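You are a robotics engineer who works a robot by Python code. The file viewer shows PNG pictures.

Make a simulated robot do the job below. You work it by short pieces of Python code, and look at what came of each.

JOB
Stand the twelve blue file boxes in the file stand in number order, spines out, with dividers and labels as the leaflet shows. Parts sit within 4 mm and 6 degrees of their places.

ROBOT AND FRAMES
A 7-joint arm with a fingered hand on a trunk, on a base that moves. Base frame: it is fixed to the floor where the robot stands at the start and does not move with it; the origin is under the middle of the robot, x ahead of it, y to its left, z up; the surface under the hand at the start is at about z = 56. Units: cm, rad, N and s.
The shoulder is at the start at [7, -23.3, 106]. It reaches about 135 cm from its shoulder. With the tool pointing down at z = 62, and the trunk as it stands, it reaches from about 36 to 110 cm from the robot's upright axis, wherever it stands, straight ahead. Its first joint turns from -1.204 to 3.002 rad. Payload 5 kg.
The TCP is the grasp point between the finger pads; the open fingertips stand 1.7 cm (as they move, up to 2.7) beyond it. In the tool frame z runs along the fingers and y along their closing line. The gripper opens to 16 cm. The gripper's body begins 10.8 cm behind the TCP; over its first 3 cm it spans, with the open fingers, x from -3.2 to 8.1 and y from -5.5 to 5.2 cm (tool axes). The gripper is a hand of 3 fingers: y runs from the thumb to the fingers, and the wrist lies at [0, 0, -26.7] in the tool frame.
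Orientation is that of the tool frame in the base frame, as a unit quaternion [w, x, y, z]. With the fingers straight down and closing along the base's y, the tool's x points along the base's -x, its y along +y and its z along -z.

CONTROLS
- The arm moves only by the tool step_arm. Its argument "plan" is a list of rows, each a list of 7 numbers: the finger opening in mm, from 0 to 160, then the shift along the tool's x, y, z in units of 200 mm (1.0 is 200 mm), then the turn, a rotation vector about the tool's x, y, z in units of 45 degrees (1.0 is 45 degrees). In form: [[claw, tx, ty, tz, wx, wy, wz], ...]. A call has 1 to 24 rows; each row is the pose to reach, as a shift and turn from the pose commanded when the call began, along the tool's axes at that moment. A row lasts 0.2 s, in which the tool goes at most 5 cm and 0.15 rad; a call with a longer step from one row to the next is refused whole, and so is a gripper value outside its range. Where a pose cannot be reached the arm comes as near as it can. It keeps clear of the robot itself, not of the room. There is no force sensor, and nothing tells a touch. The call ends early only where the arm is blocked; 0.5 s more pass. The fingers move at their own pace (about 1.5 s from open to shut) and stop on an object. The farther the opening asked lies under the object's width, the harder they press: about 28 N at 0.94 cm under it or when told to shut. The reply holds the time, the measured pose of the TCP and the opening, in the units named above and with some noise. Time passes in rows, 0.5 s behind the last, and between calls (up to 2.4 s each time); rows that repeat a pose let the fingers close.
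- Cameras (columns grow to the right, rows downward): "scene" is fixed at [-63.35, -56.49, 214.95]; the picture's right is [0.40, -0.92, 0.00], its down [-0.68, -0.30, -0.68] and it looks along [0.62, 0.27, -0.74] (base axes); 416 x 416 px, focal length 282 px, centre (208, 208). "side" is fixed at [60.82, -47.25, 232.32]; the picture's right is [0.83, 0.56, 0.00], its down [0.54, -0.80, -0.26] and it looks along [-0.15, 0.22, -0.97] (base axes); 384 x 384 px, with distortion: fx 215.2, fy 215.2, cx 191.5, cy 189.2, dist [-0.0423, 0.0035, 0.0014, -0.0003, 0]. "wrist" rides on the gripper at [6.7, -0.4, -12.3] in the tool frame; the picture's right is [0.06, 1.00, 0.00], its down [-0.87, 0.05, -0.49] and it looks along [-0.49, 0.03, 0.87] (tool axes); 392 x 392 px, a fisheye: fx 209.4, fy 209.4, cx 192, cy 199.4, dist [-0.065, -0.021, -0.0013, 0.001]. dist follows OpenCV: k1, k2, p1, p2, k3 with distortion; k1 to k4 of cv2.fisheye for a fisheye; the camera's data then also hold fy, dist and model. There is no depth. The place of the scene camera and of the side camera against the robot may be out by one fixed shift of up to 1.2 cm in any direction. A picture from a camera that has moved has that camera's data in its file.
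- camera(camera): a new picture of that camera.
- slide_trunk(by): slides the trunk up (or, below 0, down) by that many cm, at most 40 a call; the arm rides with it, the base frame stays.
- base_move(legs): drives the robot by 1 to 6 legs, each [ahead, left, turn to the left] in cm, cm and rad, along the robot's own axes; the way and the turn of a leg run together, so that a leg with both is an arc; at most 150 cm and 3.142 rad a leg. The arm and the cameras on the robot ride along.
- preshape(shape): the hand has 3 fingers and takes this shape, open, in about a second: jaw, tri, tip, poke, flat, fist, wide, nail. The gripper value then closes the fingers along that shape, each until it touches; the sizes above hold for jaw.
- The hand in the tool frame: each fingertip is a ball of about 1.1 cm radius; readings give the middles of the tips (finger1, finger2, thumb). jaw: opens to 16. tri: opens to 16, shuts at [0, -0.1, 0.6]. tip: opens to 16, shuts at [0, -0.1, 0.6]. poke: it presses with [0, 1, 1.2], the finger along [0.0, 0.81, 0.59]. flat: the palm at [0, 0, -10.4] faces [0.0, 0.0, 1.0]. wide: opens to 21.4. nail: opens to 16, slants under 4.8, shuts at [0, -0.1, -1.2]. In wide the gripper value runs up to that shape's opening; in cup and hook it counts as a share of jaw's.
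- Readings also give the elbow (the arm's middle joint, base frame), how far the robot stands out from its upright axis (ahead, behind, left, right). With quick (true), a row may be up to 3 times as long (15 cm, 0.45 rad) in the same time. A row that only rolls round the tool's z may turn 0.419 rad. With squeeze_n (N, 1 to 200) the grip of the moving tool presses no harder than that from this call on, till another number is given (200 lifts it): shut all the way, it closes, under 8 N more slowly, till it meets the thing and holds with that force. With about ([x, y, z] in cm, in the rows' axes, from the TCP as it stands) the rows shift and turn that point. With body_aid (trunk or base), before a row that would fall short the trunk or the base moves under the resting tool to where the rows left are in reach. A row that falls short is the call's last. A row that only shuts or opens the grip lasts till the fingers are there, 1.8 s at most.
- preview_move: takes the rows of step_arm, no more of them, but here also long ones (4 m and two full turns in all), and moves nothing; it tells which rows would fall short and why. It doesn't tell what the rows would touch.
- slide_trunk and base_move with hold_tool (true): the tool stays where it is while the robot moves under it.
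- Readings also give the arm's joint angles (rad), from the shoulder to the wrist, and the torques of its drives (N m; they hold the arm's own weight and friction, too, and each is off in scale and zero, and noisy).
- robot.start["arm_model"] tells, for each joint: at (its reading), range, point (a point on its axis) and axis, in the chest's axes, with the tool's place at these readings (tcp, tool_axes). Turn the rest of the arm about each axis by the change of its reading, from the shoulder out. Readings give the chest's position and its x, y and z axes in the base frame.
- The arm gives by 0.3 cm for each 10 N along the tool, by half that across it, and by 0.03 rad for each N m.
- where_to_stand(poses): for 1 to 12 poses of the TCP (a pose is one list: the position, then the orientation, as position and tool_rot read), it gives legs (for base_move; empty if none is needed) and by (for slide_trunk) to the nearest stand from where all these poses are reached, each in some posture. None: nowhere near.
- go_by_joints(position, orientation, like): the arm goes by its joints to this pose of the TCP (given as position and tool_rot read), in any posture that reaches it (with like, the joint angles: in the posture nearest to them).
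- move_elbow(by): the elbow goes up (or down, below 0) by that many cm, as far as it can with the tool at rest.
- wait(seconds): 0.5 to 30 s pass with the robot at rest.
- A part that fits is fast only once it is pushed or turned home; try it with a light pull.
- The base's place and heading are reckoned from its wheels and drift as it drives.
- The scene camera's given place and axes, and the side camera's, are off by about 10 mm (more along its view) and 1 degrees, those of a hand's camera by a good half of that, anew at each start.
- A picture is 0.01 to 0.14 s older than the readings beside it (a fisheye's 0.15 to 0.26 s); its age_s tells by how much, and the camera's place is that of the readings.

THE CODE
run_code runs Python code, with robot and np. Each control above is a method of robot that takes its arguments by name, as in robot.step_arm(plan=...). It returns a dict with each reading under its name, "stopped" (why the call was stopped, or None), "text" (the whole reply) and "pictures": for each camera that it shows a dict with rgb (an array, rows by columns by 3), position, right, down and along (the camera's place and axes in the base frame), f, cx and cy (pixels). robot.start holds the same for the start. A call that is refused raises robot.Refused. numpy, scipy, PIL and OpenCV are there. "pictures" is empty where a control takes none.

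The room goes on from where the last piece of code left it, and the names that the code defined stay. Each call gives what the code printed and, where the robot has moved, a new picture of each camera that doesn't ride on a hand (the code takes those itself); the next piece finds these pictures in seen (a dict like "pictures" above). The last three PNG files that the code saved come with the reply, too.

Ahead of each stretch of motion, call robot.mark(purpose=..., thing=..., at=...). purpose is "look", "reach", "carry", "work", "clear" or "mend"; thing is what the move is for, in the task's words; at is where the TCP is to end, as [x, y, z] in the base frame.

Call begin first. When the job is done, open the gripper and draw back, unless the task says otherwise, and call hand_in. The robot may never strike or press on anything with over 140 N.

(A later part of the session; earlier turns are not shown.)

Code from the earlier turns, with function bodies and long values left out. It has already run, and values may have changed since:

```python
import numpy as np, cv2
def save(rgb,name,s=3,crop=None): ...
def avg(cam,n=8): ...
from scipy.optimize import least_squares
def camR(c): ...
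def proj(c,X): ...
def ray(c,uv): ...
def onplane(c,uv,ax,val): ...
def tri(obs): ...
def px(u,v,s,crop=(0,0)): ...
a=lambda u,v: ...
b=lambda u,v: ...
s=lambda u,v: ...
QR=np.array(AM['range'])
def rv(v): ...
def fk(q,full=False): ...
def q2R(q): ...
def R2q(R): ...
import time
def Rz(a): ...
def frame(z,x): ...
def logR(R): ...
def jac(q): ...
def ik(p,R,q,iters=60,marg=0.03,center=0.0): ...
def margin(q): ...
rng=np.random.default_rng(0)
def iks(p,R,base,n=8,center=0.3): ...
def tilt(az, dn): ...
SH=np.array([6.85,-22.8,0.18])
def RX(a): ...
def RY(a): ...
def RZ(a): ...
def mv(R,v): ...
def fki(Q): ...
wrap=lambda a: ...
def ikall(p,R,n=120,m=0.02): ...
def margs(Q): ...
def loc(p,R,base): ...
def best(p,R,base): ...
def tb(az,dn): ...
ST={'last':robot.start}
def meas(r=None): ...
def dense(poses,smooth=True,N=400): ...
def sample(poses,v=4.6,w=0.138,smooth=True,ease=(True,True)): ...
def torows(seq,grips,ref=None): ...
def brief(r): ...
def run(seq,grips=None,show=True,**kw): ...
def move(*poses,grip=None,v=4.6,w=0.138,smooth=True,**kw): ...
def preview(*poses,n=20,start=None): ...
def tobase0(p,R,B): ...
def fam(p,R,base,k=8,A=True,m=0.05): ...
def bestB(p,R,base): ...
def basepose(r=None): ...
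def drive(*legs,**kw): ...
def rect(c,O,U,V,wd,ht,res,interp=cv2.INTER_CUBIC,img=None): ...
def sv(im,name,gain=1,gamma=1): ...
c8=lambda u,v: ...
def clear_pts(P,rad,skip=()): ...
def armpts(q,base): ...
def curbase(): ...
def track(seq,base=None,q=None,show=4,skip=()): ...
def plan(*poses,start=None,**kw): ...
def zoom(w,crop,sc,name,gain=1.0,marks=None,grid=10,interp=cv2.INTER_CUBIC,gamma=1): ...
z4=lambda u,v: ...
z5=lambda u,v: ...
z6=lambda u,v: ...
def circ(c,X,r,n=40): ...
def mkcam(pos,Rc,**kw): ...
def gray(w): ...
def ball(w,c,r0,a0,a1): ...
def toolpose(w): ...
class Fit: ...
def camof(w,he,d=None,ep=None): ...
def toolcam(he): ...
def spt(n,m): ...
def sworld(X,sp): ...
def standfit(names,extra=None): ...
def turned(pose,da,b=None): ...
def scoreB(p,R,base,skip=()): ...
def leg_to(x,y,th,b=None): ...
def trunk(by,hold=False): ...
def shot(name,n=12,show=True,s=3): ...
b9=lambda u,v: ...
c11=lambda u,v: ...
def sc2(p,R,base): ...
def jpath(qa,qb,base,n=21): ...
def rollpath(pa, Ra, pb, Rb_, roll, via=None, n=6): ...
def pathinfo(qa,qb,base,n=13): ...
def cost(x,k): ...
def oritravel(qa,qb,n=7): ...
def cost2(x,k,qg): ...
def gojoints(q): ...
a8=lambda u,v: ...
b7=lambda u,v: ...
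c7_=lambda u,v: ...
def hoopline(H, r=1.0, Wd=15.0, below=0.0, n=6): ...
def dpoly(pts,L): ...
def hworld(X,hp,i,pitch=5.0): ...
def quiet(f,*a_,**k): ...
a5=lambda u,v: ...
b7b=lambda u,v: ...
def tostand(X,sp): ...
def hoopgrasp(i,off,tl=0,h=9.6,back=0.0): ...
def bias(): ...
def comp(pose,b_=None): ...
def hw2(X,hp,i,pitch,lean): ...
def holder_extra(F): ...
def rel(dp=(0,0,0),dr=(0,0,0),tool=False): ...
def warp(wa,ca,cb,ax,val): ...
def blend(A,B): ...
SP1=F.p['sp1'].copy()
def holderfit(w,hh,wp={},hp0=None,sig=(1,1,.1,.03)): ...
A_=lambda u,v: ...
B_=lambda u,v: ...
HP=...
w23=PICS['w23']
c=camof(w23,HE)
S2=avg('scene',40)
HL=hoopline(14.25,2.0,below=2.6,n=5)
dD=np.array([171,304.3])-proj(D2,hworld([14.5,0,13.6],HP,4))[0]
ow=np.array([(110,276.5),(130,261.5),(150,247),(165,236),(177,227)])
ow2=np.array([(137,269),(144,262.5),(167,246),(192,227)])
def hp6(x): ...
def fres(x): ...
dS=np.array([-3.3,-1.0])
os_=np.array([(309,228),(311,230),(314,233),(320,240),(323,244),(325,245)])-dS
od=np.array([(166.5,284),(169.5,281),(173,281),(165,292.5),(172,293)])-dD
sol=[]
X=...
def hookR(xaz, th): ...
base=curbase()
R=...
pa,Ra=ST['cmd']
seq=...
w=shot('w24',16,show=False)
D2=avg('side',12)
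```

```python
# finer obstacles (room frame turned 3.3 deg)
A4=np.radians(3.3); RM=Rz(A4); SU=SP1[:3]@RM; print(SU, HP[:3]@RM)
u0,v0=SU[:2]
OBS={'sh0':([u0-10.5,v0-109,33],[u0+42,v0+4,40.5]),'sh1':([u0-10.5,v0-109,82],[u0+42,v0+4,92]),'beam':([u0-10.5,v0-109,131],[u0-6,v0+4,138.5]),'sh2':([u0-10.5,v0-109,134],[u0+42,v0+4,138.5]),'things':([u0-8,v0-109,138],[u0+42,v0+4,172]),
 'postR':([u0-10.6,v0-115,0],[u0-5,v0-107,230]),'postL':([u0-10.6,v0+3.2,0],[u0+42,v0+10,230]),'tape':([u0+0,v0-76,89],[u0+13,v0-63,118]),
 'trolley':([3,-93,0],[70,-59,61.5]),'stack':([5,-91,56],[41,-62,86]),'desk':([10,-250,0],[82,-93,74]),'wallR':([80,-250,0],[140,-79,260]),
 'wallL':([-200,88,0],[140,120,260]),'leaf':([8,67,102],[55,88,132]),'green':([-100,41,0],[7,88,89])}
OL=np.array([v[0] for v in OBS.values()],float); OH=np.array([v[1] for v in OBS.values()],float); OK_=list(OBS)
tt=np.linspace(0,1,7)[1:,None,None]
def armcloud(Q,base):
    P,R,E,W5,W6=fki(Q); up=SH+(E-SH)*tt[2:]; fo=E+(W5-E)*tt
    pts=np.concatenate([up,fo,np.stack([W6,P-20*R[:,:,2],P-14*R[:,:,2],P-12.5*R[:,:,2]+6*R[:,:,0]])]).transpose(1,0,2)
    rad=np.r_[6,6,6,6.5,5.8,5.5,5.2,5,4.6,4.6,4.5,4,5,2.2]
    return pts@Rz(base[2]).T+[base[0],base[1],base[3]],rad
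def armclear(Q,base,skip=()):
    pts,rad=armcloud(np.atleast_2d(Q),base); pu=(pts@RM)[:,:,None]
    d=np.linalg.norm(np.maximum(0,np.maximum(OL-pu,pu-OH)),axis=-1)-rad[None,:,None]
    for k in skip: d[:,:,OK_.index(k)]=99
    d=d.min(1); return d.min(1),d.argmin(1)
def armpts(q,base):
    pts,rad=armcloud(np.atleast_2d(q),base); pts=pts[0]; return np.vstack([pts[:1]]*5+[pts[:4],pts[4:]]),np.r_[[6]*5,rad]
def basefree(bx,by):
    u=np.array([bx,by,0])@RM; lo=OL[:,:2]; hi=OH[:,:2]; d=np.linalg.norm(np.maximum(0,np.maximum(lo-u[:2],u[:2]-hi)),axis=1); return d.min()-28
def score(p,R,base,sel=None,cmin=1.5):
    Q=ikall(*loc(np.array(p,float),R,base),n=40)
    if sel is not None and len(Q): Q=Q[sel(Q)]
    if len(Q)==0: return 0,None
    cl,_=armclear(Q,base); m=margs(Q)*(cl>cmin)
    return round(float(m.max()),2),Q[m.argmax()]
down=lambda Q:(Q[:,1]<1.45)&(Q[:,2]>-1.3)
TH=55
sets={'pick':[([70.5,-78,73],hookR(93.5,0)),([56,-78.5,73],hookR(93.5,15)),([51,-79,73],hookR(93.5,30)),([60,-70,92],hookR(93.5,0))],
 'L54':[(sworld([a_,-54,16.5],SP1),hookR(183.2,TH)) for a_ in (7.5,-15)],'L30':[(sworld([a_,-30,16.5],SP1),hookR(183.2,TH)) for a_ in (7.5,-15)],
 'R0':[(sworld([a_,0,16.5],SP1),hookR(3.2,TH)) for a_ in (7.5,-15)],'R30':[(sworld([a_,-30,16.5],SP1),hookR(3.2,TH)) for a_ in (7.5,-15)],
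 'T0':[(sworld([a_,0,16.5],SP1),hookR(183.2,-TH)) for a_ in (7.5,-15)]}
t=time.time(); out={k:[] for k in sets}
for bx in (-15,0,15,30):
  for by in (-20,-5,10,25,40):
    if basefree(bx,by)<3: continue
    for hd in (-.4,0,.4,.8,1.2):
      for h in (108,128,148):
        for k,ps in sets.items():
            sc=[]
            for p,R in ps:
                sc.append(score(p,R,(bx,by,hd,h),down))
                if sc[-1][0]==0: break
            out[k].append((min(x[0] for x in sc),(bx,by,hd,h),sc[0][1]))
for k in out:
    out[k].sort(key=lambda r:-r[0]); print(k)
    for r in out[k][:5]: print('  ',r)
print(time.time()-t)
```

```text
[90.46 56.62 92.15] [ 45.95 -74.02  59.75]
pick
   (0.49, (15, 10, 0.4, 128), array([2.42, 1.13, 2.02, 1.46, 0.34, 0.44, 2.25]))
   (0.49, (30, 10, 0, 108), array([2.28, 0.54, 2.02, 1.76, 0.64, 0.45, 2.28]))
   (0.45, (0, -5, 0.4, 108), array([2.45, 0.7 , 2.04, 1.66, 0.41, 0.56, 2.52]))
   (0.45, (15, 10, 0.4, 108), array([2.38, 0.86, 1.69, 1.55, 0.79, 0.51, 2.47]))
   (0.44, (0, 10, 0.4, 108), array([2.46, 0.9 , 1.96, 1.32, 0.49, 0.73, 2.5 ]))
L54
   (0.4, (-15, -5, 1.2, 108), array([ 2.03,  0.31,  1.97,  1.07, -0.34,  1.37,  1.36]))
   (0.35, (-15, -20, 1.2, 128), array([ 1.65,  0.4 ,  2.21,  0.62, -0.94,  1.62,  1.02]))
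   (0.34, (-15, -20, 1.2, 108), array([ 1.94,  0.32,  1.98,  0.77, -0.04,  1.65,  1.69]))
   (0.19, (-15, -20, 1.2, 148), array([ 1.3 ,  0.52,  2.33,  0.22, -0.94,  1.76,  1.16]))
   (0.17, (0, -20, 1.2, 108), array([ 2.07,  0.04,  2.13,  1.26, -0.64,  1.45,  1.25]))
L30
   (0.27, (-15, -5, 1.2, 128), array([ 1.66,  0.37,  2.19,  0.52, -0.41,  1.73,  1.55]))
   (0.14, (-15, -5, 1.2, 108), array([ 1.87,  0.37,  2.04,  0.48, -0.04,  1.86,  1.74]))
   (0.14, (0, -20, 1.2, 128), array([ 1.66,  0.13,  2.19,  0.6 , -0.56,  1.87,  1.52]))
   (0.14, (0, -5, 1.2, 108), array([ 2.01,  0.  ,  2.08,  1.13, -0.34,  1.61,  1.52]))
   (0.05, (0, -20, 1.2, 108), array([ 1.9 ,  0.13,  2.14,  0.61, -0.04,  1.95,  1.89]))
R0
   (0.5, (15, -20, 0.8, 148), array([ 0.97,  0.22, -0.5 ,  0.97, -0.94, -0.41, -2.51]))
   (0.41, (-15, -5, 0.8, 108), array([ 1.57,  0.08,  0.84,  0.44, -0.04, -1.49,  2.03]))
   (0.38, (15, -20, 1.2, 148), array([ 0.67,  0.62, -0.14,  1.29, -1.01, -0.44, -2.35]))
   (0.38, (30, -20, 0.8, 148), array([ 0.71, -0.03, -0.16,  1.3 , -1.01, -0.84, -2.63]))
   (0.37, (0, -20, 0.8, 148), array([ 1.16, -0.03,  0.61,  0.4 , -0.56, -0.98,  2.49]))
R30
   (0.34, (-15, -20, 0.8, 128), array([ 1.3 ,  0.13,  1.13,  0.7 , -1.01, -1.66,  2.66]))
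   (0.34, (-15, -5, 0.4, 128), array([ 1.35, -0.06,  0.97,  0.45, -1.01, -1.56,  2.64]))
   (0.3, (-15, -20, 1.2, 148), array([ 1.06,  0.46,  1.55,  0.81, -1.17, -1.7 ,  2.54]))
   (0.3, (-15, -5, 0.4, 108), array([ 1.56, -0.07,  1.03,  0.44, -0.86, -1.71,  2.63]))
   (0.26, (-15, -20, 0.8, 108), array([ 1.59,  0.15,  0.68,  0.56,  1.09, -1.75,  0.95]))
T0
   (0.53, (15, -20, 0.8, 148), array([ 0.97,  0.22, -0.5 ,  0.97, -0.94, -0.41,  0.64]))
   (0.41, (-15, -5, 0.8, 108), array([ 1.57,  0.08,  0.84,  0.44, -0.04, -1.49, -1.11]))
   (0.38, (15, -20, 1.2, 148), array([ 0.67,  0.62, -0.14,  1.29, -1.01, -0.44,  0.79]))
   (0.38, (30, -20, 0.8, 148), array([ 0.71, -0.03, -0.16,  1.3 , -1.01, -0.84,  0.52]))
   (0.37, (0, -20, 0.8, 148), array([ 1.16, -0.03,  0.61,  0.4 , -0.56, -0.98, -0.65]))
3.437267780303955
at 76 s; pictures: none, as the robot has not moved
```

```python
def trk(seq,base,q,skip=(),verbose=0,wb=0.004):
    q=np.array(q,float); mm=9; cl=(99,None); Qs=[]
    for i,(p,R) in enumerate(seq):
        Q=ikall(*loc(p,R,base),n=200,m=0.0)
        if len(Q)==0: return dict(ok=False,why='none %d'%i,q=q,m=0,cl=cl)
        d=np.abs(Q-q).max(1); near=d<max(0.35,d.min()+0.05)
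        cost=((Q-q)**2).sum(1)+wb*(1/(np.minimum(Q-QR[:,0],QR[:,1]-Q)+.02)).sum(1)+100*~near; j=cost.argmin()
        if d[j]>0.6: return dict(ok=False,why='jump %d'%i,q=q,m=0,cl=cl)
        q=Q[j]; mm=min(mm,margin(q)); c_,k=armclear(q,base,skip); Qs.append(q)
        if c_[0]<cl[0]: cl=(round(float(c_[0]),1),OK_[k[0]],i)
        if verbose and (i%verbose==0 or i==len(seq)-1): print(i,p.round(),q,'m %.2f'%margin(q),'E',armcloud(q[None],base)[0][0,3].round(),round(float(c_[0]),1),OK_[k[0]])
    return dict(ok=True,q=q,m=round(float(mm),2),cl=cl,Q=np.array(Qs))
def sd(a_,b_,z_,sp=None): return sworld([a_,b_,z_],SP1 if sp is None else sp)
qnow=np.array(ST['last']['joint angles'])
for bs in [(-22.6,4.5,.6,128),(-15,-5,.6,128),(-15,-5,.6,112),(-8,-5,.6,112),(-8,0,.6,120),(0,0,.6,112),(0,0,.4,128),(8,5,.4,120)]:
    Q=ikall(*loc(*ST['cmd'],bs)); q=Q[np.abs(Q-qnow).sum(1).argmin()]
    R1=tilt(-86.5,45); 
    wp=[([62,-64,88],R1),([64,-76,90],hookR(-86.5,0)),([70.5,-78,73],hookR(-86.5,0))]
    o=trk(plan(*wp),bs,q); print(bs,'cam far',o['ok'],o.get('why'),o['m'],o['cl'],o['q'])
    wp=[([62,-64,88],R1@Rz(np.pi/2)),([64,-76,90],hookR(93.5,0)@Rz(-.3)),([70.5,-78,73],hookR(93.5,0))]
    o=trk(plan(*wp),bs,q); print(bs,'cam near+',o['ok'],o.get('why'),o['m'],o['cl'],o['q'])
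    wp=[([62,-64,88],R1@Rz(-np.pi/2)),([64,-76,90],hookR(93.5,0)@Rz(.3)),([70.5,-78,73],hookR(93.5,0))]
    o=trk(plan(*wp),bs,q); print(bs,'cam near-',o['ok'],o.get('why'),o['m'],o['cl'],o['q'])
```

```text
(-22.6, 4.5, 0.6, 128) cam far False jump 15 0 (10.7, 'wallR', 14) [1.48 1.26 2.48 0.46 1.1  0.7  0.2 ]
(-22.6, 4.5, 0.6, 128) cam near+ False jump 28 0 (10.3, 'trolley', 0) [1.88 1.25 2.44 0.73 0.63 0.85 2.82]
(-22.6, 4.5, 0.6, 128) cam near- False jump 28 0 (10.3, 'trolley', 0) [ 1.45  1.26  2.47  0.45  1.13  0.67 -2.85]
(-15, -5, 0.6, 128) cam far True None 0.07 (9.1, 'wallR', 16) [1.54 0.93 2.07 1.05 1.14 0.21 0.08]
(-15, -5, 0.6, 128) cam near+ True None 0.09 (9.1, 'wallR', 29) [1.89 1.03 2.24 1.15 0.71 0.5  2.9 ]
(-15, -5, 0.6, 128) cam near- True None 0.04 (9.1, 'wallR', 29) [ 1.34  0.88  1.94  0.98  1.33 -0.02 -2.91]
(-15, -5, 0.6, 112) cam far True None 0.07 (9.1, 'wallR', 16) [ 1.93  0.88  1.82  1.2   1.14  0.4  -0.03]
(-15, -5, 0.6, 112) cam near+ True None 0.1 (9.1, 'wallR', 29) [2.21 0.91 1.93 1.27 0.79 0.6  2.89]
(-15, -5, 0.6, 112) cam near- True None 0.0 (9.1, 'wallR', 29) [ 1.63  0.86  1.68  1.11  1.45  0.1  -3.  ]
(-8, -5, 0.6, 112) cam far True None 0.09 (9.1, 'wallR', 16) [ 1.96  0.85  1.77  1.39  1.13  0.34 -0.17]
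(-8, -5, 0.6, 112) cam near+ True None 0.15 (9.1, 'wallR', 29) [2.15 0.87 1.82 1.43 0.91 0.46 2.85]
(-8, -5, 0.6, 112) cam near- False jump 24 0 (10.3, 'trolley', 0) [ 2.    0.7   1.4   1.61  1.42  0.3  -2.99]
(-8, 0, 0.6, 120) cam far True None 0.07 (9.1, 'wallR', 16) [ 1.79  0.98  1.9   1.21  1.13  0.29 -0.12]
(-8, 0, 0.6, 120) cam near+ True None 0.14 (8.6, 'beam', 19) [2.04 1.01 1.95 1.26 0.88 0.45 2.86]
(-8, 0, 0.6, 120) cam near- False jump 24 0 (9.6, 'beam', 20) [ 1.88  0.82  1.51  1.49  1.41  0.2  -2.97]
(0, 0, 0.6, 112) cam far True None 0.09 (4.2, 'beam', 10) [ 2.02  0.92  1.69  1.45  1.11  0.32 -0.32]
(0, 0, 0.6, 112) cam near+ True None 0.19 (3.2, 'beam', 20) [2.17 0.93 1.7  1.47 0.97 0.4  2.75]
(0, 0, 0.6, 112) cam near- False jump 22 0 (3.7, 'beam', 20) [ 1.91  0.71  1.33  1.83  1.42  0.12 -2.99]
(0, 0, 0.4, 128) cam far True None 0.07 (4.5, 'beam', 10) [ 1.55  0.71  2.01  1.32  1.16  0.09 -0.14]
(0, 0, 0.4, 128) cam near+ True None 0.08 (3.5, 'beam', 20) [1.73 0.78 2.12 1.36 0.94 0.24 2.87]
(0, 0, 0.4, 128) cam near- False jump 23 0 (4.4, 'beam', 21) [ 1.62  0.53  1.65  1.73  1.41 -0.03 -2.98]
(8, 5, 0.4, 120) cam far True None 0.09 (-1.1, 'beam', 10) [ 1.77  0.8   1.89  1.44  1.13  0.19 -0.36]
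(8, 5, 0.4, 120) cam near+ True None 0.1 (-1.8, 'beam', 21) [1.89 0.83 1.93 1.47 0.99 0.27 2.72]
(8, 5, 0.4, 120) cam near- False jump 21 0 (0.2, 'beam', 20) [ 1.68  0.54  1.5   1.95  1.42 -0.11 -2.99]
at 76 s; pictures: none, as the robot has not moved
```

```python
RP=hookR(-86.5,-12)
def qpick(bs,x=61):
    Q=ikall(*loc(*ST['cmd'],bs))
    if len(Q)==0: return None
    q=Q[np.abs(Q-qnow).sum(1).argmin()]
    o=trk(plan(([62,-64,88],tilt(-86.5,45)),([x,-77,86],RP),([x,-78,73],RP)),bs,q); return o
def carry(side,b_,th=55,x=61):
    if side=='L': mids=[([x,-74,93],RP),([58,-45,104],hookR(-130,20)),([64,-15,110],hookR(-170,45)),(sd(-19,b_,17.5),hookR(183.2,th)),(sd(7.5,b_,17),hookR(183.2,th))]
    else: mids=[([x,-74,93],RP),([58,-45,104],hookR(-45,15)),([64,-15,110],hookR(-10,40)),(sd(-19,b_,17.5),hookR(3.2,th)),(sd(7.5,b_,17),hookR(3.2,th))]
    return plan(*mids,start=(np.array([x,-78,73.]),RP))
CS={k:carry(*k) for k in [('L',-54),('L',-42),('R',0),('R',-16),('R',-30)]}
t=time.time(); res={k:[] for k in CS}
for bx in (-20,-10,0):
  for by in (-20,-10,0):
    if basefree(bx,by)<3: continue
    for hd in (.5,.8,1.1,1.4):
      for h in (108,124,140):
        bs=(bx,by,hd,h); o=qpick(bs)
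        if not o or not o['ok']: continue
        for k in [('L',-54),('R',0),('R',-30)]:
            o2=trk(CS[k],bs,o['q'])
            if o2['ok']: res[k].append((min(o2['m'],o['m']),o2['cl'],bs,round(float(margin(o2['q'])),2),o2['q']))
for k in res:
    res[k].sort(key=lambda r:-r[0]); print(k,len(res[k]))
    for r in res[k][:8]: print('  ',r)
print(time.time()-t)
```

```text
('L', -54) 12
   (0.04, (-4.6, 'beam', 27), (-20, -20, 1.1, 124), 0.18, array([1.7 , 0.49, 2.25, 0.27, 0.35, 1.83, 2.19]))
   (0.04, (-4.0, 'beam', 27), (-20, -10, 1.1, 108), 0.33, array([1.97, 0.42, 1.99, 0.6 , 0.58, 1.68, 2.22]))
   (0.03, (-4.6, 'beam', 27), (-20, -20, 1.4, 140), 0.37, array([1.62, 0.76, 2.2 , 0.52, 0.55, 1.54, 2.44]))
   (0.03, (-4.6, 'beam', 27), (-20, -10, 1.1, 140), 0.41, array([1.63, 0.44, 2.16, 0.61, 0.55, 1.46, 2.41]))
   (0.03, (-4.6, 'beam', 26), (-10, -20, 1.1, 108), 0.26, array([2.03, 0.26, 2.09, 0.75, 0.88, 1.74, 2.61]))
   (0.03, (-4.6, 'beam', 27), (-10, -10, 1.1, 108), 0.41, array([1.99, 0.2 , 1.79, 0.97, 1.05, 1.45, 2.58]))
   (0.03, (-4.6, 'beam', 27), (-10, 0, 1.1, 140), 0.57, array([1.62, 0.18, 1.84, 1.22, 0.76, 0.99, 2.43]))
   (0.01, (-4.6, 'beam', 27), (-20, 0, 0.8, 108), 0.25, array([1.91, 0.26, 2.16, 0.43, 0.74, 1.76, 2.36]))
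('L', -42) 0
('R', 0) 14
   (0.06, (-4.6, 'beam', 39), (-10, 0, 0.8, 108), 0.12, array([1.96, 0.2 , 2.45, 0.45, 1.35, 0.06, 0.15]))
   (0.06, (-5.0, 'beam', 40), (-10, 0, 0.8, 124), 0.17, array([ 1.85,  0.14,  2.39,  0.64,  1.29, -0.11, -0.04]))
   (0.05, (-5.0, 'beam', 40), (-10, 0, 0.8, 140), 0.17, array([ 1.67,  0.15,  2.39,  0.58,  1.22, -0.22, -0.09]))
   (0.03, (-4.7, 'beam', 40), (-10, -10, 1.1, 108), 0.11, array([2.04, 0.44, 2.46, 0.56, 1.26, 0.18, 0.06]))
   (0.03, (-5.0, 'sh2', 41), (-10, 0, 1.1, 140), 0.14, array([ 1.82,  0.44,  2.43,  0.92,  1.25, -0.16, -0.37]))
   (0.03, (-5.0, 'beam', 41), (0, -10, 1.1, 108), 0.21, array([ 2.21,  0.21,  2.36,  1.07,  1.23,  0.03, -0.14]))
   (0.02, (-5.0, 'beam', 40), (0, -20, 1.1, 108), 0.22, array([2.07, 0.21, 2.35, 0.74, 1.2 , 0.01, 0.11]))
   (0.02, (-5.0, 'beam', 41), (0, 0, 0.8, 108), 0.14, array([ 2.17, -0.02,  2.43,  1.04,  1.32, -0.03, -0.12]))
('R', -16) 0
('R', -30) 40
   (0.1, (-5.0, 'beam', 34), (0, -10, 0.8, 108), 0.1, array([ 2.35,  0.16,  2.46,  1.35,  1.35,  0.16, -0.46]))
   (0.08, (-5.0, 'beam', 33), (-10, -20, 0.8, 124), 0.12, array([ 1.94,  0.21,  2.43,  0.83,  1.35, -0.05, -0.24]))
   (0.07, (-4.6, 'beam', 34), (-10, -20, 0.8, 108), 0.07, array([ 2.08,  0.24,  2.46,  0.72,  1.39,  0.11, -0.07]))
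   (0.07, (-5.0, 'beam', 33), (-10, -20, 0.8, 140), 0.15, array([ 1.73,  0.2 ,  2.39,  0.77,  1.32, -0.22, -0.28]))
   (0.07, (-5.0, 'beam', 34), (-10, -10, 0.8, 108), 0.07, array([ 2.2 ,  0.31,  2.5 ,  0.95,  1.39,  0.22, -0.27]))
   (0.07, (-5.0, 'beam', 33), (-10, -10, 0.8, 124), 0.09, array([ 2.03,  0.28,  2.46,  1.03,  1.38,  0.04, -0.43]))
   (0.06, (-5.0, 'beam', 34), (-10, -20, 1.1, 108), 0.15, array([ 2.35,  0.53,  2.41,  1.05,  1.26,  0.31, -0.35]))
   (0.06, (-5.0, 'beam', 33), (-10, -20, 1.1, 124), 0.15, array([ 2.16,  0.54,  2.42,  1.11,  1.26,  0.12, -0.49]))
22.52942728996277
at 76 s; pictures: none, as the robot has not moved
```

```python
SEAT=np.array([0,2.0,-2.0]); TH=60
def hang(barpos,R): return (np.array(barpos,float)-R@SEAT,R)
def placepath(side,b_,start):
    R=hookR(183.2 if side=='L' else 3.2,TH)
    return plan(hang(sd(-19,b_,18.5),R),hang(sd(7.5,b_,17.5),R),start=start)
def rel2world(pose,bs): return (Rz(bs[2])@pose[0]+[bs[0],bs[1],0],Rz(bs[2])@pose[1])
def world2rel(pose,bs): return (Rz(-bs[2])@(pose[0]-[bs[0],bs[1],0]),Rz(-bs[2])@pose[1])
t=time.time(); res={k:[] for k in [('L',-54),('L',-42),('R',0),('R',-30)]}
for bx in (-24,-16,-8,0):
  for by in (-22,-12,-2,7):
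    if basefree(bx,by)<3: continue
    for hd in (.3,.6,.9,1.2,1.5):
      for h in (92,104,116):
        bs=(bx,by,hd,h)
        for side,b_ in res:
            R=hookR(183.2 if side=='L' else 3.2,TH); h0=hang(sd(-19,b_,18.5),R); h1=hang(sd(7.5,b_,17.5),R)
            Q1=ikall(*loc(*h1,bs),n=30,m=.1)
            if len(Q1)==0: continue
            Q=ikall(*loc(*h0,bs),n=30,m=.1); Q=Q[(Q[:,1]<1.45)&(Q[:,2]>0)]
            if len(Q)==0: continue
            q=Q[(1/(np.minimum(Q-QR[:,0],QR[:,1]-Q)+.02)).sum(1).argmin()]
            o=trk([h0]*3+plan(h1,start=h0),bs,q)
            if o['ok'] and o['cl'][0]>1.5: res[(side,b_)].append((o['m'],o['cl'],bs,o['Q'][2],o['q']))
for k in res:
    res[k].sort(key=lambda r:-r[0]); print(k,len(res[k]))
    for r in res[k][:8]: print('  ',r)
print(time.time()-t)
```

```text
('L', -54) 26
   (0.47, (2.2, 'beam', 5), (-16, -12, 1.5, 92), array([2.11, 0.09, 1.42, 1.67, 0.05, 1.27, 1.4 ]), array([2.16, 0.61, 1.48, 0.88, 0.05, 1.54, 1.48]))
   (0.44, (2.2, 'beam', 5), (-24, -2, 1.5, 92), array([2.13, 0.29, 1.32, 1.58, 0.15, 1.16, 1.42]), array([2.24, 0.84, 1.4 , 0.62, 0.07, 1.57, 1.46]))
   (0.33, (2.2, 'beam', 5), (-8, -22, 1.5, 92), array([ 2.09, -0.07,  1.48,  1.69,  0.05,  1.41,  1.47]), array([2.11, 0.43, 1.54, 1.01, 0.05, 1.59, 1.53]))
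   (0.31, (2.2, 'beam', 5), (-24, -2, 1.2, 92), array([ 2.12, -0.02,  1.57,  1.53,  0.05,  1.27,  1.4 ]), array([2.06, 0.59, 1.67, 0.48, 0.04, 1.7 , 1.47]))
   (0.27, (2.2, 'beam', 5), (-16, -22, 1.5, 92), array([2.1 , 0.07, 1.5 , 1.53, 0.05, 1.43, 1.49]), array([2.12, 0.65, 1.55, 0.64, 0.05, 1.74, 1.54]))
   (0.25, (1.6, 'beam', 7), (-24, -12, 1.2, 104), array([ 2.05, -0.06,  1.77,  1.51,  0.05,  1.31,  1.62]), array([1.9 , 0.58, 1.84, 0.4 , 0.04, 1.76, 1.62]))
   (0.24, (2.2, 'beam', 5), (-16, -12, 1.2, 104), array([ 2.17, -0.16,  1.95,  1.69, -0.36,  1.26,  1.37]), array([ 1.96,  0.31,  1.85,  0.91, -0.27,  1.53,  1.35]))
   (0.23, (2.2, 'beam', 5), (-16, -22, 1.2, 104), array([ 2.12, -0.17,  2.03,  1.51, -0.55,  1.42,  1.25]), array([ 1.86,  0.36,  1.84,  0.61, -0.36,  1.77,  1.29]))
('L', -42) 27
   (0.44, (2.2, 'beam', 5), (-16, -2, 1.5, 92), array([2.11, 0.08, 1.43, 1.66, 0.05, 1.3 , 1.42]), array([2.15, 0.59, 1.49, 0.87, 0.05, 1.56, 1.49]))
   (0.41, (2.2, 'beam', 5), (-24, 7, 1.5, 92), array([2.15, 0.25, 1.38, 1.57, 0.05, 1.2 , 1.37]), array([2.22, 0.82, 1.42, 0.6 , 0.04, 1.6 , 1.44]))
   (0.32, (1.8, 'beam', 7), (-8, -22, 1.5, 104), array([ 2.09, -0.08,  1.8 ,  1.61, -0.05,  1.5 ,  1.68]), array([ 1.99,  0.44,  1.77,  0.89, -0.05,  1.69,  1.63]))
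   (0.31, (2.2, 'beam', 5), (-8, -12, 1.5, 92), array([ 2.09, -0.09,  1.5 ,  1.68,  0.05,  1.44,  1.49]), array([2.11, 0.42, 1.56, 1.  , 0.05, 1.62, 1.55]))
   (0.26, (2.2, 'beam', 5), (-24, 7, 1.2, 92), array([ 2.11, -0.04,  1.59,  1.51,  0.05,  1.31,  1.42]), array([2.04, 0.59, 1.68, 0.44, 0.04, 1.74, 1.48]))
   (0.24, (2.2, 'beam', 5), (-16, -12, 1.5, 92), array([2.1 , 0.05, 1.51, 1.52, 0.05, 1.46, 1.5 ]), array([2.11, 0.64, 1.57, 0.62, 0.05, 1.77, 1.55]))
   (0.24, (2.2, 'beam', 5), (-16, -2, 1.2, 104), array([ 2.18, -0.17,  2.  ,  1.67, -0.45,  1.28,  1.32]), array([ 1.94,  0.3 ,  1.86,  0.88, -0.35,  1.56,  1.29]))
   (0.24, (2.2, 'beam', 5), (0, -22, 1.5, 104), array([ 2.18, -0.17,  2.  ,  1.72, -0.66,  1.49,  1.27]), array([ 1.98,  0.28,  1.81,  1.13, -0.54,  1.61,  1.21]))
('R', 0) 6
   (0.25, (2.2, 'beam', 5), (-8, -22, 1.2, 116), array([ 1.15, -0.13,  0.61,  1.47,  0.66, -1.76,  1.68]), array([ 1.49,  0.23,  0.98,  0.67,  0.42, -1.42,  1.58]))
   (0.21, (2.2, 'beam', 5), (0, -22, 1.2, 116), array([ 1.06, -0.17,  0.46,  1.6 ,  0.76, -1.8 ,  1.72]), array([ 1.39,  0.07,  0.89,  0.98,  0.55, -1.56,  1.53]))
   (0.19, (2.2, 'beam', 5), (-8, -22, 1.2, 104), array([ 1.27, -0.08,  0.57,  1.43,  0.45, -1.82,  1.95]), array([ 1.6 ,  0.28,  0.86,  0.59,  0.26, -1.45,  1.84]))
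   (0.16, (2.2, 'beam', 5), (-8, -22, 1.2, 92), array([ 1.42, -0.03,  0.53,  1.32,  0.35, -1.85,  2.12]), array([ 1.83,  0.42,  0.73,  0.21,  0.08, -1.33,  2.1 ]))
   (0.15, (2.2, 'beam', 5), (0, -22, 1.2, 104), array([ 1.19, -0.14,  0.46,  1.57,  0.45, -1.86,  2.06]), array([ 1.47,  0.12,  0.8 ,  0.94,  0.32, -1.61,  1.86]))
   (0.11, (2.2, 'beam', 5), (-8, -12, 0.9, 104), array([ 1.24, -0.28,  0.36,  1.43,  0.76, -1.9 ,  1.73]), array([ 1.62,  0.  ,  0.89,  0.58,  0.49, -1.47,  1.6 ]))
('R', -30) 0
10.234964370727539
at 76 s; pictures: none, as the robot has not moved
```

```python
t=time.time(); res={k:[] for k in [('R',0),('R',-16),('R',-30)]}
for bx in (-15,-5,5,15):
  for by in (-28,-20,-10):
    if basefree(bx,by)<3: continue
    for hd in (.3,.6,.9,1.2):
      for h in (104,120,136,150):
        bs=(bx,by,hd,h)
        for side,b_ in res:
            R=hookR(3.2,TH); h0=hang(sd(-19,b_,18.5),R); h1=hang(sd(7.5,b_,17.5),R)
            Q1=ikall(*loc(*h1,bs),n=30,m=.1)
            if len(Q1)==0: continue
            Q=ikall(*loc(*h0,bs),n=30,m=.1); Q=Q[(Q[:,1]<1.45)&(Q[:,2]<1.8)]
            if len(Q)==0: continue
            q=Q[(1/(np.minimum(Q-QR[:,0],QR[:,1]-Q)+.02)).sum(1).argmin()]
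            o=trk([h0]*3+plan(h1,start=h0),bs,q)
            if o['ok'] and o['cl'][0]>1.5: res[(side,b_)].append((o['m'],o['cl'],bs,o['Q'][2],o['q']))
for k in res:
    res[k].sort(key=lambda r:-r[0]); print(k,len(res[k]))
    for r in res[k][:8]: print('  ',r)
print(time.time()-t)
```

```text
('R', 0) 0
('R', -16) 0
('R', -30) 0
8.751736164093018
at 76 s; pictures: none, as the robot has not moved
```

```python
R=hookR(3.2,TH)
for bs in [(15,-20,.8,148),(0,-25,.8,140),(-8,-22,1.2,116),(-10,-20,.8,120)]:
  for b_ in (0,-30):
    for a_ in (-19,7.5):
        h0=hang(sd(a_,b_,18),R); Q=ikall(*loc(*h0,bs),n=30,m=.05); print(bs,b_,a_,len(Q))
        if len(Q):
            cl,k=armclear(Q,bs)
            for i in np.unique(np.linspace(0,len(Q)-1,4).astype(int)): print('    ',Q[i],'m %.2f cl %.1f'%(margs(Q)[i],cl[i]),OK_[k[i]])
```

```text
(15, -20, 0.8, 148) 0 -19 11
     [ 0.64  0.01 -0.39  1.5  -0.86 -0.8  -2.49] m 0.41 cl 4.7 beam
     [ 1.03  0.37 -1.15  1.54 -0.56 -0.47 -1.91] m 0.77 cl 1.3 beam
     [ 1.43  0.4  -1.78  1.55 -0.25 -0.34 -1.51] m 0.79 cl -6.5 things
     [ 1.83  0.16 -2.46  1.56  0.15 -0.33 -1.03] m 0.11 cl -3.1 things
(15, -20, 0.8, 148) 0 7.5 15
     [ 0.99  0.22 -0.55  0.94 -0.86 -0.31 -2.51] m 0.50 cl 2.7 sh2
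     [ 1.3   0.41 -1.44  1.03 -0.45  0.08 -1.88] m 0.81 cl -6.5 sh2
     [ 1.61  0.34 -2.21  1.06  0.05  0.18 -1.3 ] m 0.36 cl -6.5 things
     [ 0.92 -0.35  0.68  0.99 -0.66 -1.17  2.58] m 0.06 cl 5.3 sh2
(15, -20, 0.8, 148) -30 -19 17
     [ 0.32  0.22 -0.08  2.08 -1.36 -0.72 -2.11] m 0.10 cl 2.3 beam
     [ 0.5   0.66 -0.58  2.11 -0.86 -0.56 -1.95] m 0.40 cl 1.3 beam
     [ 1.09  0.92 -1.43  2.13 -0.35 -0.47 -1.75] m 0.39 cl -4.9 beam
     [ 1.86  0.69 -2.5   2.13  0.25 -0.46 -1.49] m 0.06 cl -6.5 things
(15, -20, 0.8, 148) -30 7.5 18
     [ 0.57  0.33  0.07  1.54 -1.36 -0.51 -2.42] m 0.10 cl -4.2 tape
     [ 0.72  0.76 -0.61  1.61 -0.86 -0.14 -2.14] m 0.61 cl 0.5 tape
     [ 1.39  0.96 -1.72  1.66 -0.25  0.05 -1.75] m 0.85 cl -6.5 things
     [ 0.77 -0.33  0.61  1.57  1.16 -1.94  0.82] m 0.07 cl 1.4 beam
(0, -25, 0.8, 140) 0 -19 13
     [ 0.9   0.02 -0.28  1.16 -0.96 -0.69 -2.54] m 0.42 cl 4.4 beam
     [ 1.32  0.37 -1.34  1.23 -0.56 -0.14 -1.8 ] m 0.77 cl 3.0 beam
     [ 1.67  0.33 -2.03  1.26 -0.15  0.   -1.32] m 0.53 cl 4.2 beam
     [ 0.84 -0.22  0.13  1.16 -0.96 -0.98 -2.92] m 0.08 cl 6.4 beam
(0, -25, 0.8, 140) 0 7.5 0
(0, -25, 0.8, 140) -30 -19 17
     [ 0.61  0.35 -0.11  1.79 -1.36 -0.57 -2.09] m 0.10 cl 2.0 beam
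     [ 0.84  0.76 -0.74  1.85 -0.86 -0.3  -1.88] m 0.61 cl 2.1 beam
     [ 1.47  0.92 -1.67  1.88 -0.35 -0.16 -1.61] m 0.64 cl -1.3 beam
     [-1.08  2.51  0.51  1.88  0.25 -0.15 -1.28] m 0.06 cl 2.6 beam
(0, -25, 0.8, 140) -30 7.5 47
     [ 0.91  0.35  0.05  1.05 -1.36 -0.5  -2.61] m 0.10 cl -1.8 tape
     [ 1.82  0.71 -2.4   1.27  0.15  0.38 -1.35] m 0.17 cl -5.2 sh2
     [ 1.13 -0.31  1.16  1.27 -0.25 -1.71  1.87] m 0.09 cl 5.3 sh2
     [ 1.16 -0.18  0.83  1.05  1.36 -1.75  0.53] m 0.10 cl -1.5 beam
(-8, -22, 1.2, 116) 0 -19 48
     [ 1.08  0.61 -0.15  1.35 -1.36 -0.56 -1.98] m 0.10 cl 1.4 beam
     [ 2.01 -0.18  1.96  1.35  1.36 -0.56  0.  ] m 0.10 cl 4.0 beam
     [ 1.2  -0.22  0.89  1.5  -0.25 -1.74  2.34] m 0.18 cl 6.4 beam
     [ 1.15  0.01  0.38  1.35  1.36 -1.87  1.16] m 0.10 cl 6.4 beam
(-8, -22, 1.2, 116) 0 7.5 30
     [ 1.7   0.7  -1.36  0.39 -0.96  0.44 -2.18] m 0.35 cl -1.9 beam
     [ 1.95  0.76 -2.41  0.72 -0.05  0.71 -1.2 ] m 0.16 cl -1.5 beam
     [ 1.43  0.24  0.95  0.72 -0.05 -1.45  2.04] m 0.55 cl 5.3 sh2
     [ 1.68  0.32  1.26  0.39  0.96 -1.09  0.96] m 0.35 cl -2.8 beam
(-8, -22, 1.2, 116) -30 -19 26
     [ 0.59  1.1   0.15  1.92 -1.36 -0.14 -1.64] m 0.10 cl 3.0 beam
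     [ 2.69  0.37  2.45  1.95  0.96  0.01 -0.85] m 0.11 cl 4.4 beam
     [ 0.02  1.82  0.03  1.98 -0.45  0.13 -1.36] m 0.53 cl 5.5 beam
     [-0.22  2.45 -0.43  1.98  0.45  0.13 -1.02] m 0.11 cl 5.4 beam
(-8, -22, 1.2, 116) -30 7.5 30
     [ 1.02  1.13 -0.21  1.14 -1.36  0.01 -2.21] m 0.10 cl -1.0 tape
     [ 2.38  0.62  2.44  1.2   1.16  0.22 -0.52] m 0.13 cl -5.0 beam
     [-0.44  2.04  0.02  1.34  0.05  0.61 -1.27] m 0.52 cl -4.4 beam
     [-0.7   2.47 -0.62  1.22  1.06  0.3  -0.59] m 0.09 cl -5.0 beam
(-10, -20, 0.8, 120) 0 -19 15
     [ 1.17  0.09 -0.16  1.05 -1.26 -0.7  -2.34] m 0.20 cl 3.4 beam
     [ 1.46  0.43 -1.13  1.16 -0.86 -0.06 -1.82] m 0.61 cl 3.7 beam
     [ 1.84  0.46 -1.92  1.23 -0.35  0.21 -1.34] m 0.65 cl 6.2 beam
     [ 1.17 -0.27  0.56  1.05 -1.26 -1.33 -2.86] m 0.13 cl 6.4 beam
(-10, -20, 0.8, 120) 0 7.5 0
(-10, -20, 0.8, 120) -30 -19 22
     [ 0.99  0.67 -0.33  1.71 -1.36 -0.24 -1.83] m 0.10 cl 2.4 beam
     [ 1.64  1.02 -1.48  1.79 -0.66  0.09 -1.54] m 0.73 cl 5.1 beam
     [ 2.29 -0.15  2.49  1.71  1.36 -0.24 -0.62] m 0.08 cl 2.8 beam
     [-0.71  2.49  0.31  1.81  0.25  0.17 -1.1 ] m 0.08 cl 5.8 beam
(-10, -20, 0.8, 120) -30 7.5 47
     [ 1.33  0.59 -0.43  0.78 -1.36 -0.1  -2.47] m 0.10 cl 1.0 tape
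     [ 2.04  0.71 -2.5   1.09  0.15  0.67 -1.2 ] m 0.06 cl -3.9 beam
     [ 1.35 -0.11  1.09  1.08 -0.25 -1.81  2.02] m 0.19 cl 5.3 sh2
     [ 1.39  0.05  0.66  0.78  1.36 -1.88  0.68] m 0.10 cl 0.3 beam
at 76 s; pictures: none, as the robot has not moved
```

```python
t=time.time(); res={k:[] for k in [('R',0),('R',-16),('L',-30),('L',-42),('L',-54)]}
for bx in (-18,-10,-2,6):
  for by in (-22,-12,-2,7):
    if basefree(bx,by)<3: continue
    for hd in (.3,.6,.9,1.2,1.5):
      for h in (88,98):
        bs=(bx,by,hd,h)
        for side,b_ in res:
            if side=='L' and hd<1.1: continue
            R=hookR(3.2 if side=='R' else 183.2,TH); h0=hang(sd(-19,b_,18.5),R); h1=hang(sd(7.5,b_,17.5),R)
            Q1=ikall(*loc(*h1,bs),n=30,m=.1)
            if len(Q1)==0: continue
            Q=ikall(*loc(*h0,bs),n=30,m=.1); Q=Q[(Q[:,1]<1.45)&((Q[:,2]<0)&(Q[:,6]<0) if side=='R' else Q[:,2]>0)]
            if len(Q)==0: continue
            q=Q[(1/(np.minimum(Q-QR[:,0],QR[:,1]-Q)+.02)).sum(1).argmin()]
            o=trk([h0]*3+plan(h1,start=h0),bs,q)
            if o['ok'] and o['cl'][0]>0: res[(side,b_)].append((o['m'],o['cl'],bs,o['Q'][2],o['q']))
for k in res:
    res[k].sort(key=lambda r:-r[0]); print(k,len(res[k]))
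    for r in res[k][:5]: print('  ',r)
out=[]
for bx in (-18,-10,-2,6):
  for by in (-22,-12,-2,7):
    for hd in (0,.3,.6,.9):
      for h in (88,98):
        bs=(bx,by,hd,h); o=qpick(bs,70) if len(ikall(*loc(*ST['cmd'],bs))) else None
        if o and o['ok'] and o['cl'][0]>3: out.append((o['m'],o['cl'],bs,round(margin(o['q']),2),o['q']))
out.sort(key=lambda r:-r[0]); print('pick')
for r in out[:10]: print('  ',r)
print(time.time()-t)
```

```text
('R', 0) 0
('R', -16) 0
('L', -30) 18
   (0.43, (1.9, 'beam', 7), (-18, 7, 1.5, 98), array([2.09, 0.09, 1.53, 1.65, 0.05, 1.29, 1.52]), array([2.09, 0.62, 1.58, 0.84, 0.05, 1.57, 1.57]))
   (0.38, (0.3, 'leaf', 0), (-10, 7, 1.5, 88), array([ 2.05, -0.02,  1.28,  1.7 ,  0.36,  1.36,  1.57]), array([2.17, 0.45, 1.44, 1.01, 0.26, 1.56, 1.65]))
   (0.33, (1.8, 'beam', 7), (-10, -2, 1.5, 98), array([ 2.09, -0.07,  1.61,  1.68,  0.05,  1.42,  1.6 ]), array([2.06, 0.44, 1.64, 0.98, 0.05, 1.61, 1.62]))
   (0.3, (2.2, 'beam', 5), (-18, 7, 1.5, 88), array([2.12, 0.1 , 1.41, 1.54, 0.05, 1.39, 1.4 ]), array([2.17, 0.66, 1.47, 0.66, 0.04, 1.71, 1.46]))
   (0.28, (2.2, 'beam', 5), (-10, -2, 1.5, 88), array([ 2.1 , -0.06,  1.49,  1.57, -0.05,  1.52,  1.37]), array([ 2.11,  0.48,  1.53,  0.83, -0.05,  1.73,  1.42]))
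('L', -42) 21
   (0.58, (0.2, 'beam', 7), (-18, 7, 1.5, 98), array([2.01, 0.18, 1.31, 1.76, 0.36, 1.09, 1.59]), array([2.13, 0.64, 1.45, 1.  , 0.27, 1.38, 1.68]))
   (0.5, (2.0, 'beam', 7), (-18, 7, 1.5, 88), array([2.1 , 0.17, 1.24, 1.66, 0.26, 1.2 , 1.43]), array([2.23, 0.66, 1.37, 0.86, 0.15, 1.51, 1.5 ]))
   (0.5, (0.2, 'leaf', 2), (-10, 7, 1.5, 88), array([1.97, 0.1 , 1.06, 1.81, 0.55, 1.15, 1.53]), array([2.18, 0.49, 1.28, 1.15, 0.45, 1.37, 1.7 ]))
   (0.48, (1.8, 'beam', 7), (-18, -2, 1.5, 98), array([2.09, 0.11, 1.51, 1.67, 0.05, 1.25, 1.5 ]), array([2.1 , 0.63, 1.56, 0.87, 0.05, 1.53, 1.55]))
   (0.41, (0.7, 'beam', 7), (-10, -2, 1.5, 88), array([2.02, 0.01, 1.21, 1.72, 0.45, 1.31, 1.59]), array([2.18, 0.47, 1.4 , 1.03, 0.35, 1.52, 1.7 ]))
('L', -54) 16
   (0.66, (0.8, 'beam', 7), (-18, 7, 1.5, 88), array([2.06, 0.31, 1.06, 1.72, 0.45, 1.02, 1.43]), array([2.29, 0.71, 1.22, 0.95, 0.35, 1.35, 1.59]))
   (0.63, (0.3, 'beam', 7), (-10, 7, 1.5, 88), array([1.97, 0.24, 0.96, 1.89, 0.55, 0.96, 1.39]), array([2.19, 0.57, 1.17, 1.23, 0.45, 1.21, 1.61]))
   (0.54, (0.2, 'beam', 7), (-10, -2, 1.5, 88), array([1.97, 0.14, 1.04, 1.83, 0.55, 1.1 , 1.49]), array([2.18, 0.52, 1.26, 1.16, 0.45, 1.34, 1.68]))
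   (0.53, (1.3, 'beam', 7), (-18, -2, 1.5, 88), array([2.08, 0.22, 1.18, 1.67, 0.36, 1.16, 1.46]), array([2.25, 0.68, 1.32, 0.86, 0.26, 1.47, 1.57]))
   (0.5, (1.8, 'beam', 7), (-18, -12, 1.5, 98), array([2.1 , 0.13, 1.5 , 1.68, 0.05, 1.22, 1.48]), array([2.11, 0.65, 1.55, 0.88, 0.05, 1.51, 1.54]))
pick
   (0.18, (4.5, 'wallR', 12), (-10, -22, 0.9, 88), np.float64(0.31), array([ 2.43,  0.76,  1.3 ,  1.54,  1.16,  0.81, -0.11]))
   (0.15, (4.5, 'wallR', 12), (-18, -22, 0.9, 88), np.float64(0.28), array([2.49, 0.82, 1.38, 1.32, 1.19, 0.9 , 0.08]))
   (0.13, (4.5, 'wallR', 12), (-10, -22, 0.9, 98), np.float64(0.31), array([ 2.25,  0.84,  1.42,  1.56,  1.16,  0.64, -0.13]))
   (0.12, (4.5, 'wallR', 12), (-18, -22, 0.9, 98), np.float64(0.29), array([2.3 , 0.89, 1.48, 1.34, 1.17, 0.74, 0.05]))
   (0.12, (4.5, 'wallR', 12), (-18, -12, 0.6, 88), np.float64(0.28), array([2.35, 0.73, 1.73, 1.12, 1.19, 1.01, 0.16]))
   (0.12, (4.5, 'wallR', 12), (-10, -12, 0.9, 88), np.float64(0.27), array([ 2.58,  0.91,  1.17,  1.32,  1.2 ,  0.86, -0.08]))
   (0.12, (4.5, 'sh1', 4), (-2, -2, 0.6, 88), np.float64(0.27), array([ 2.36,  0.76,  1.44,  1.34,  1.2 ,  0.84, -0.16]))
   (0.11, (4.5, 'wallR', 12), (-2, -12, 0.6, 88), np.float64(0.27), array([ 2.25,  0.59,  1.48,  1.56,  1.2 ,  0.76, -0.19]))
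   (0.11, (4.5, 'wallR', 12), (-2, -12, 0.6, 98), np.float64(0.28), array([ 2.08,  0.64,  1.58,  1.59,  1.19,  0.61, -0.21]))
   (0.1, (4.5, 'wallR', 12), (-18, -22, 0.6, 88), np.float64(0.25), array([2.26, 0.56, 1.73, 1.31, 1.22, 0.9 , 0.18]))
14.653746843338013
at 76 s; pictures: none, as the robot has not moved
```

```python
import inspect
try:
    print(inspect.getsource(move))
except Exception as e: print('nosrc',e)
import dis
r=meas()
print(r if not isinstance(r,tuple) else r)
print(ST['last'].keys())
print(ST['last']['text'])
print(ST['cmd'])
sc_=avg('scene',12); sd_=avg('side',12)
print(type(sc_), sc_.keys())
save(sc_['rgb'],'sc.png',s=3); save(sd_['rgb'],'sd.png',s=3)
w=shot('w25')
```

```text
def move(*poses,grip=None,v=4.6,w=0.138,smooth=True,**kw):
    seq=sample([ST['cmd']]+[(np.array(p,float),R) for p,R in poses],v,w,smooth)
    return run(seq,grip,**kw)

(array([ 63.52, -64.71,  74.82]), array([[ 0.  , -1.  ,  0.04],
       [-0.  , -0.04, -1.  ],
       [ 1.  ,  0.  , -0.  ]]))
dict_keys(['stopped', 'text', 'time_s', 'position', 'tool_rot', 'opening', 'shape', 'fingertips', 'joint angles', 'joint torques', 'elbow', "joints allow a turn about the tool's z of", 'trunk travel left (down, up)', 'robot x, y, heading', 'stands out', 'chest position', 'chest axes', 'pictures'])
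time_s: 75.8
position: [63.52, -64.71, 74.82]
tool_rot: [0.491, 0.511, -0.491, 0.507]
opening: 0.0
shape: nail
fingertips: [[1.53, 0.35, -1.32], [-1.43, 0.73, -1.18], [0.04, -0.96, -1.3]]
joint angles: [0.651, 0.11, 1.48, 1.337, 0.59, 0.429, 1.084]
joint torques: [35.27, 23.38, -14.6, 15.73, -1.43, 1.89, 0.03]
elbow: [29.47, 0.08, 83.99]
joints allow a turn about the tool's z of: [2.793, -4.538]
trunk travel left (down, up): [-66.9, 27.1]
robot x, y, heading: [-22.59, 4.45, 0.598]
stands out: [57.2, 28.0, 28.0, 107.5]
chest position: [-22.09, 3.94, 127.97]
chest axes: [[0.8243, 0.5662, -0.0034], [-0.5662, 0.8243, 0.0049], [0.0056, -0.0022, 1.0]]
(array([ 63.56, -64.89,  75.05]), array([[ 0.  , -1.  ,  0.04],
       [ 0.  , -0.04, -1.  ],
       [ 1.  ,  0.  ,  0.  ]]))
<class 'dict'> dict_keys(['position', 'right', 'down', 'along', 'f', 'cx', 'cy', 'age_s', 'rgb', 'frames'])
at 76 s; pictures: sc.png, sd.png, w25.png
```

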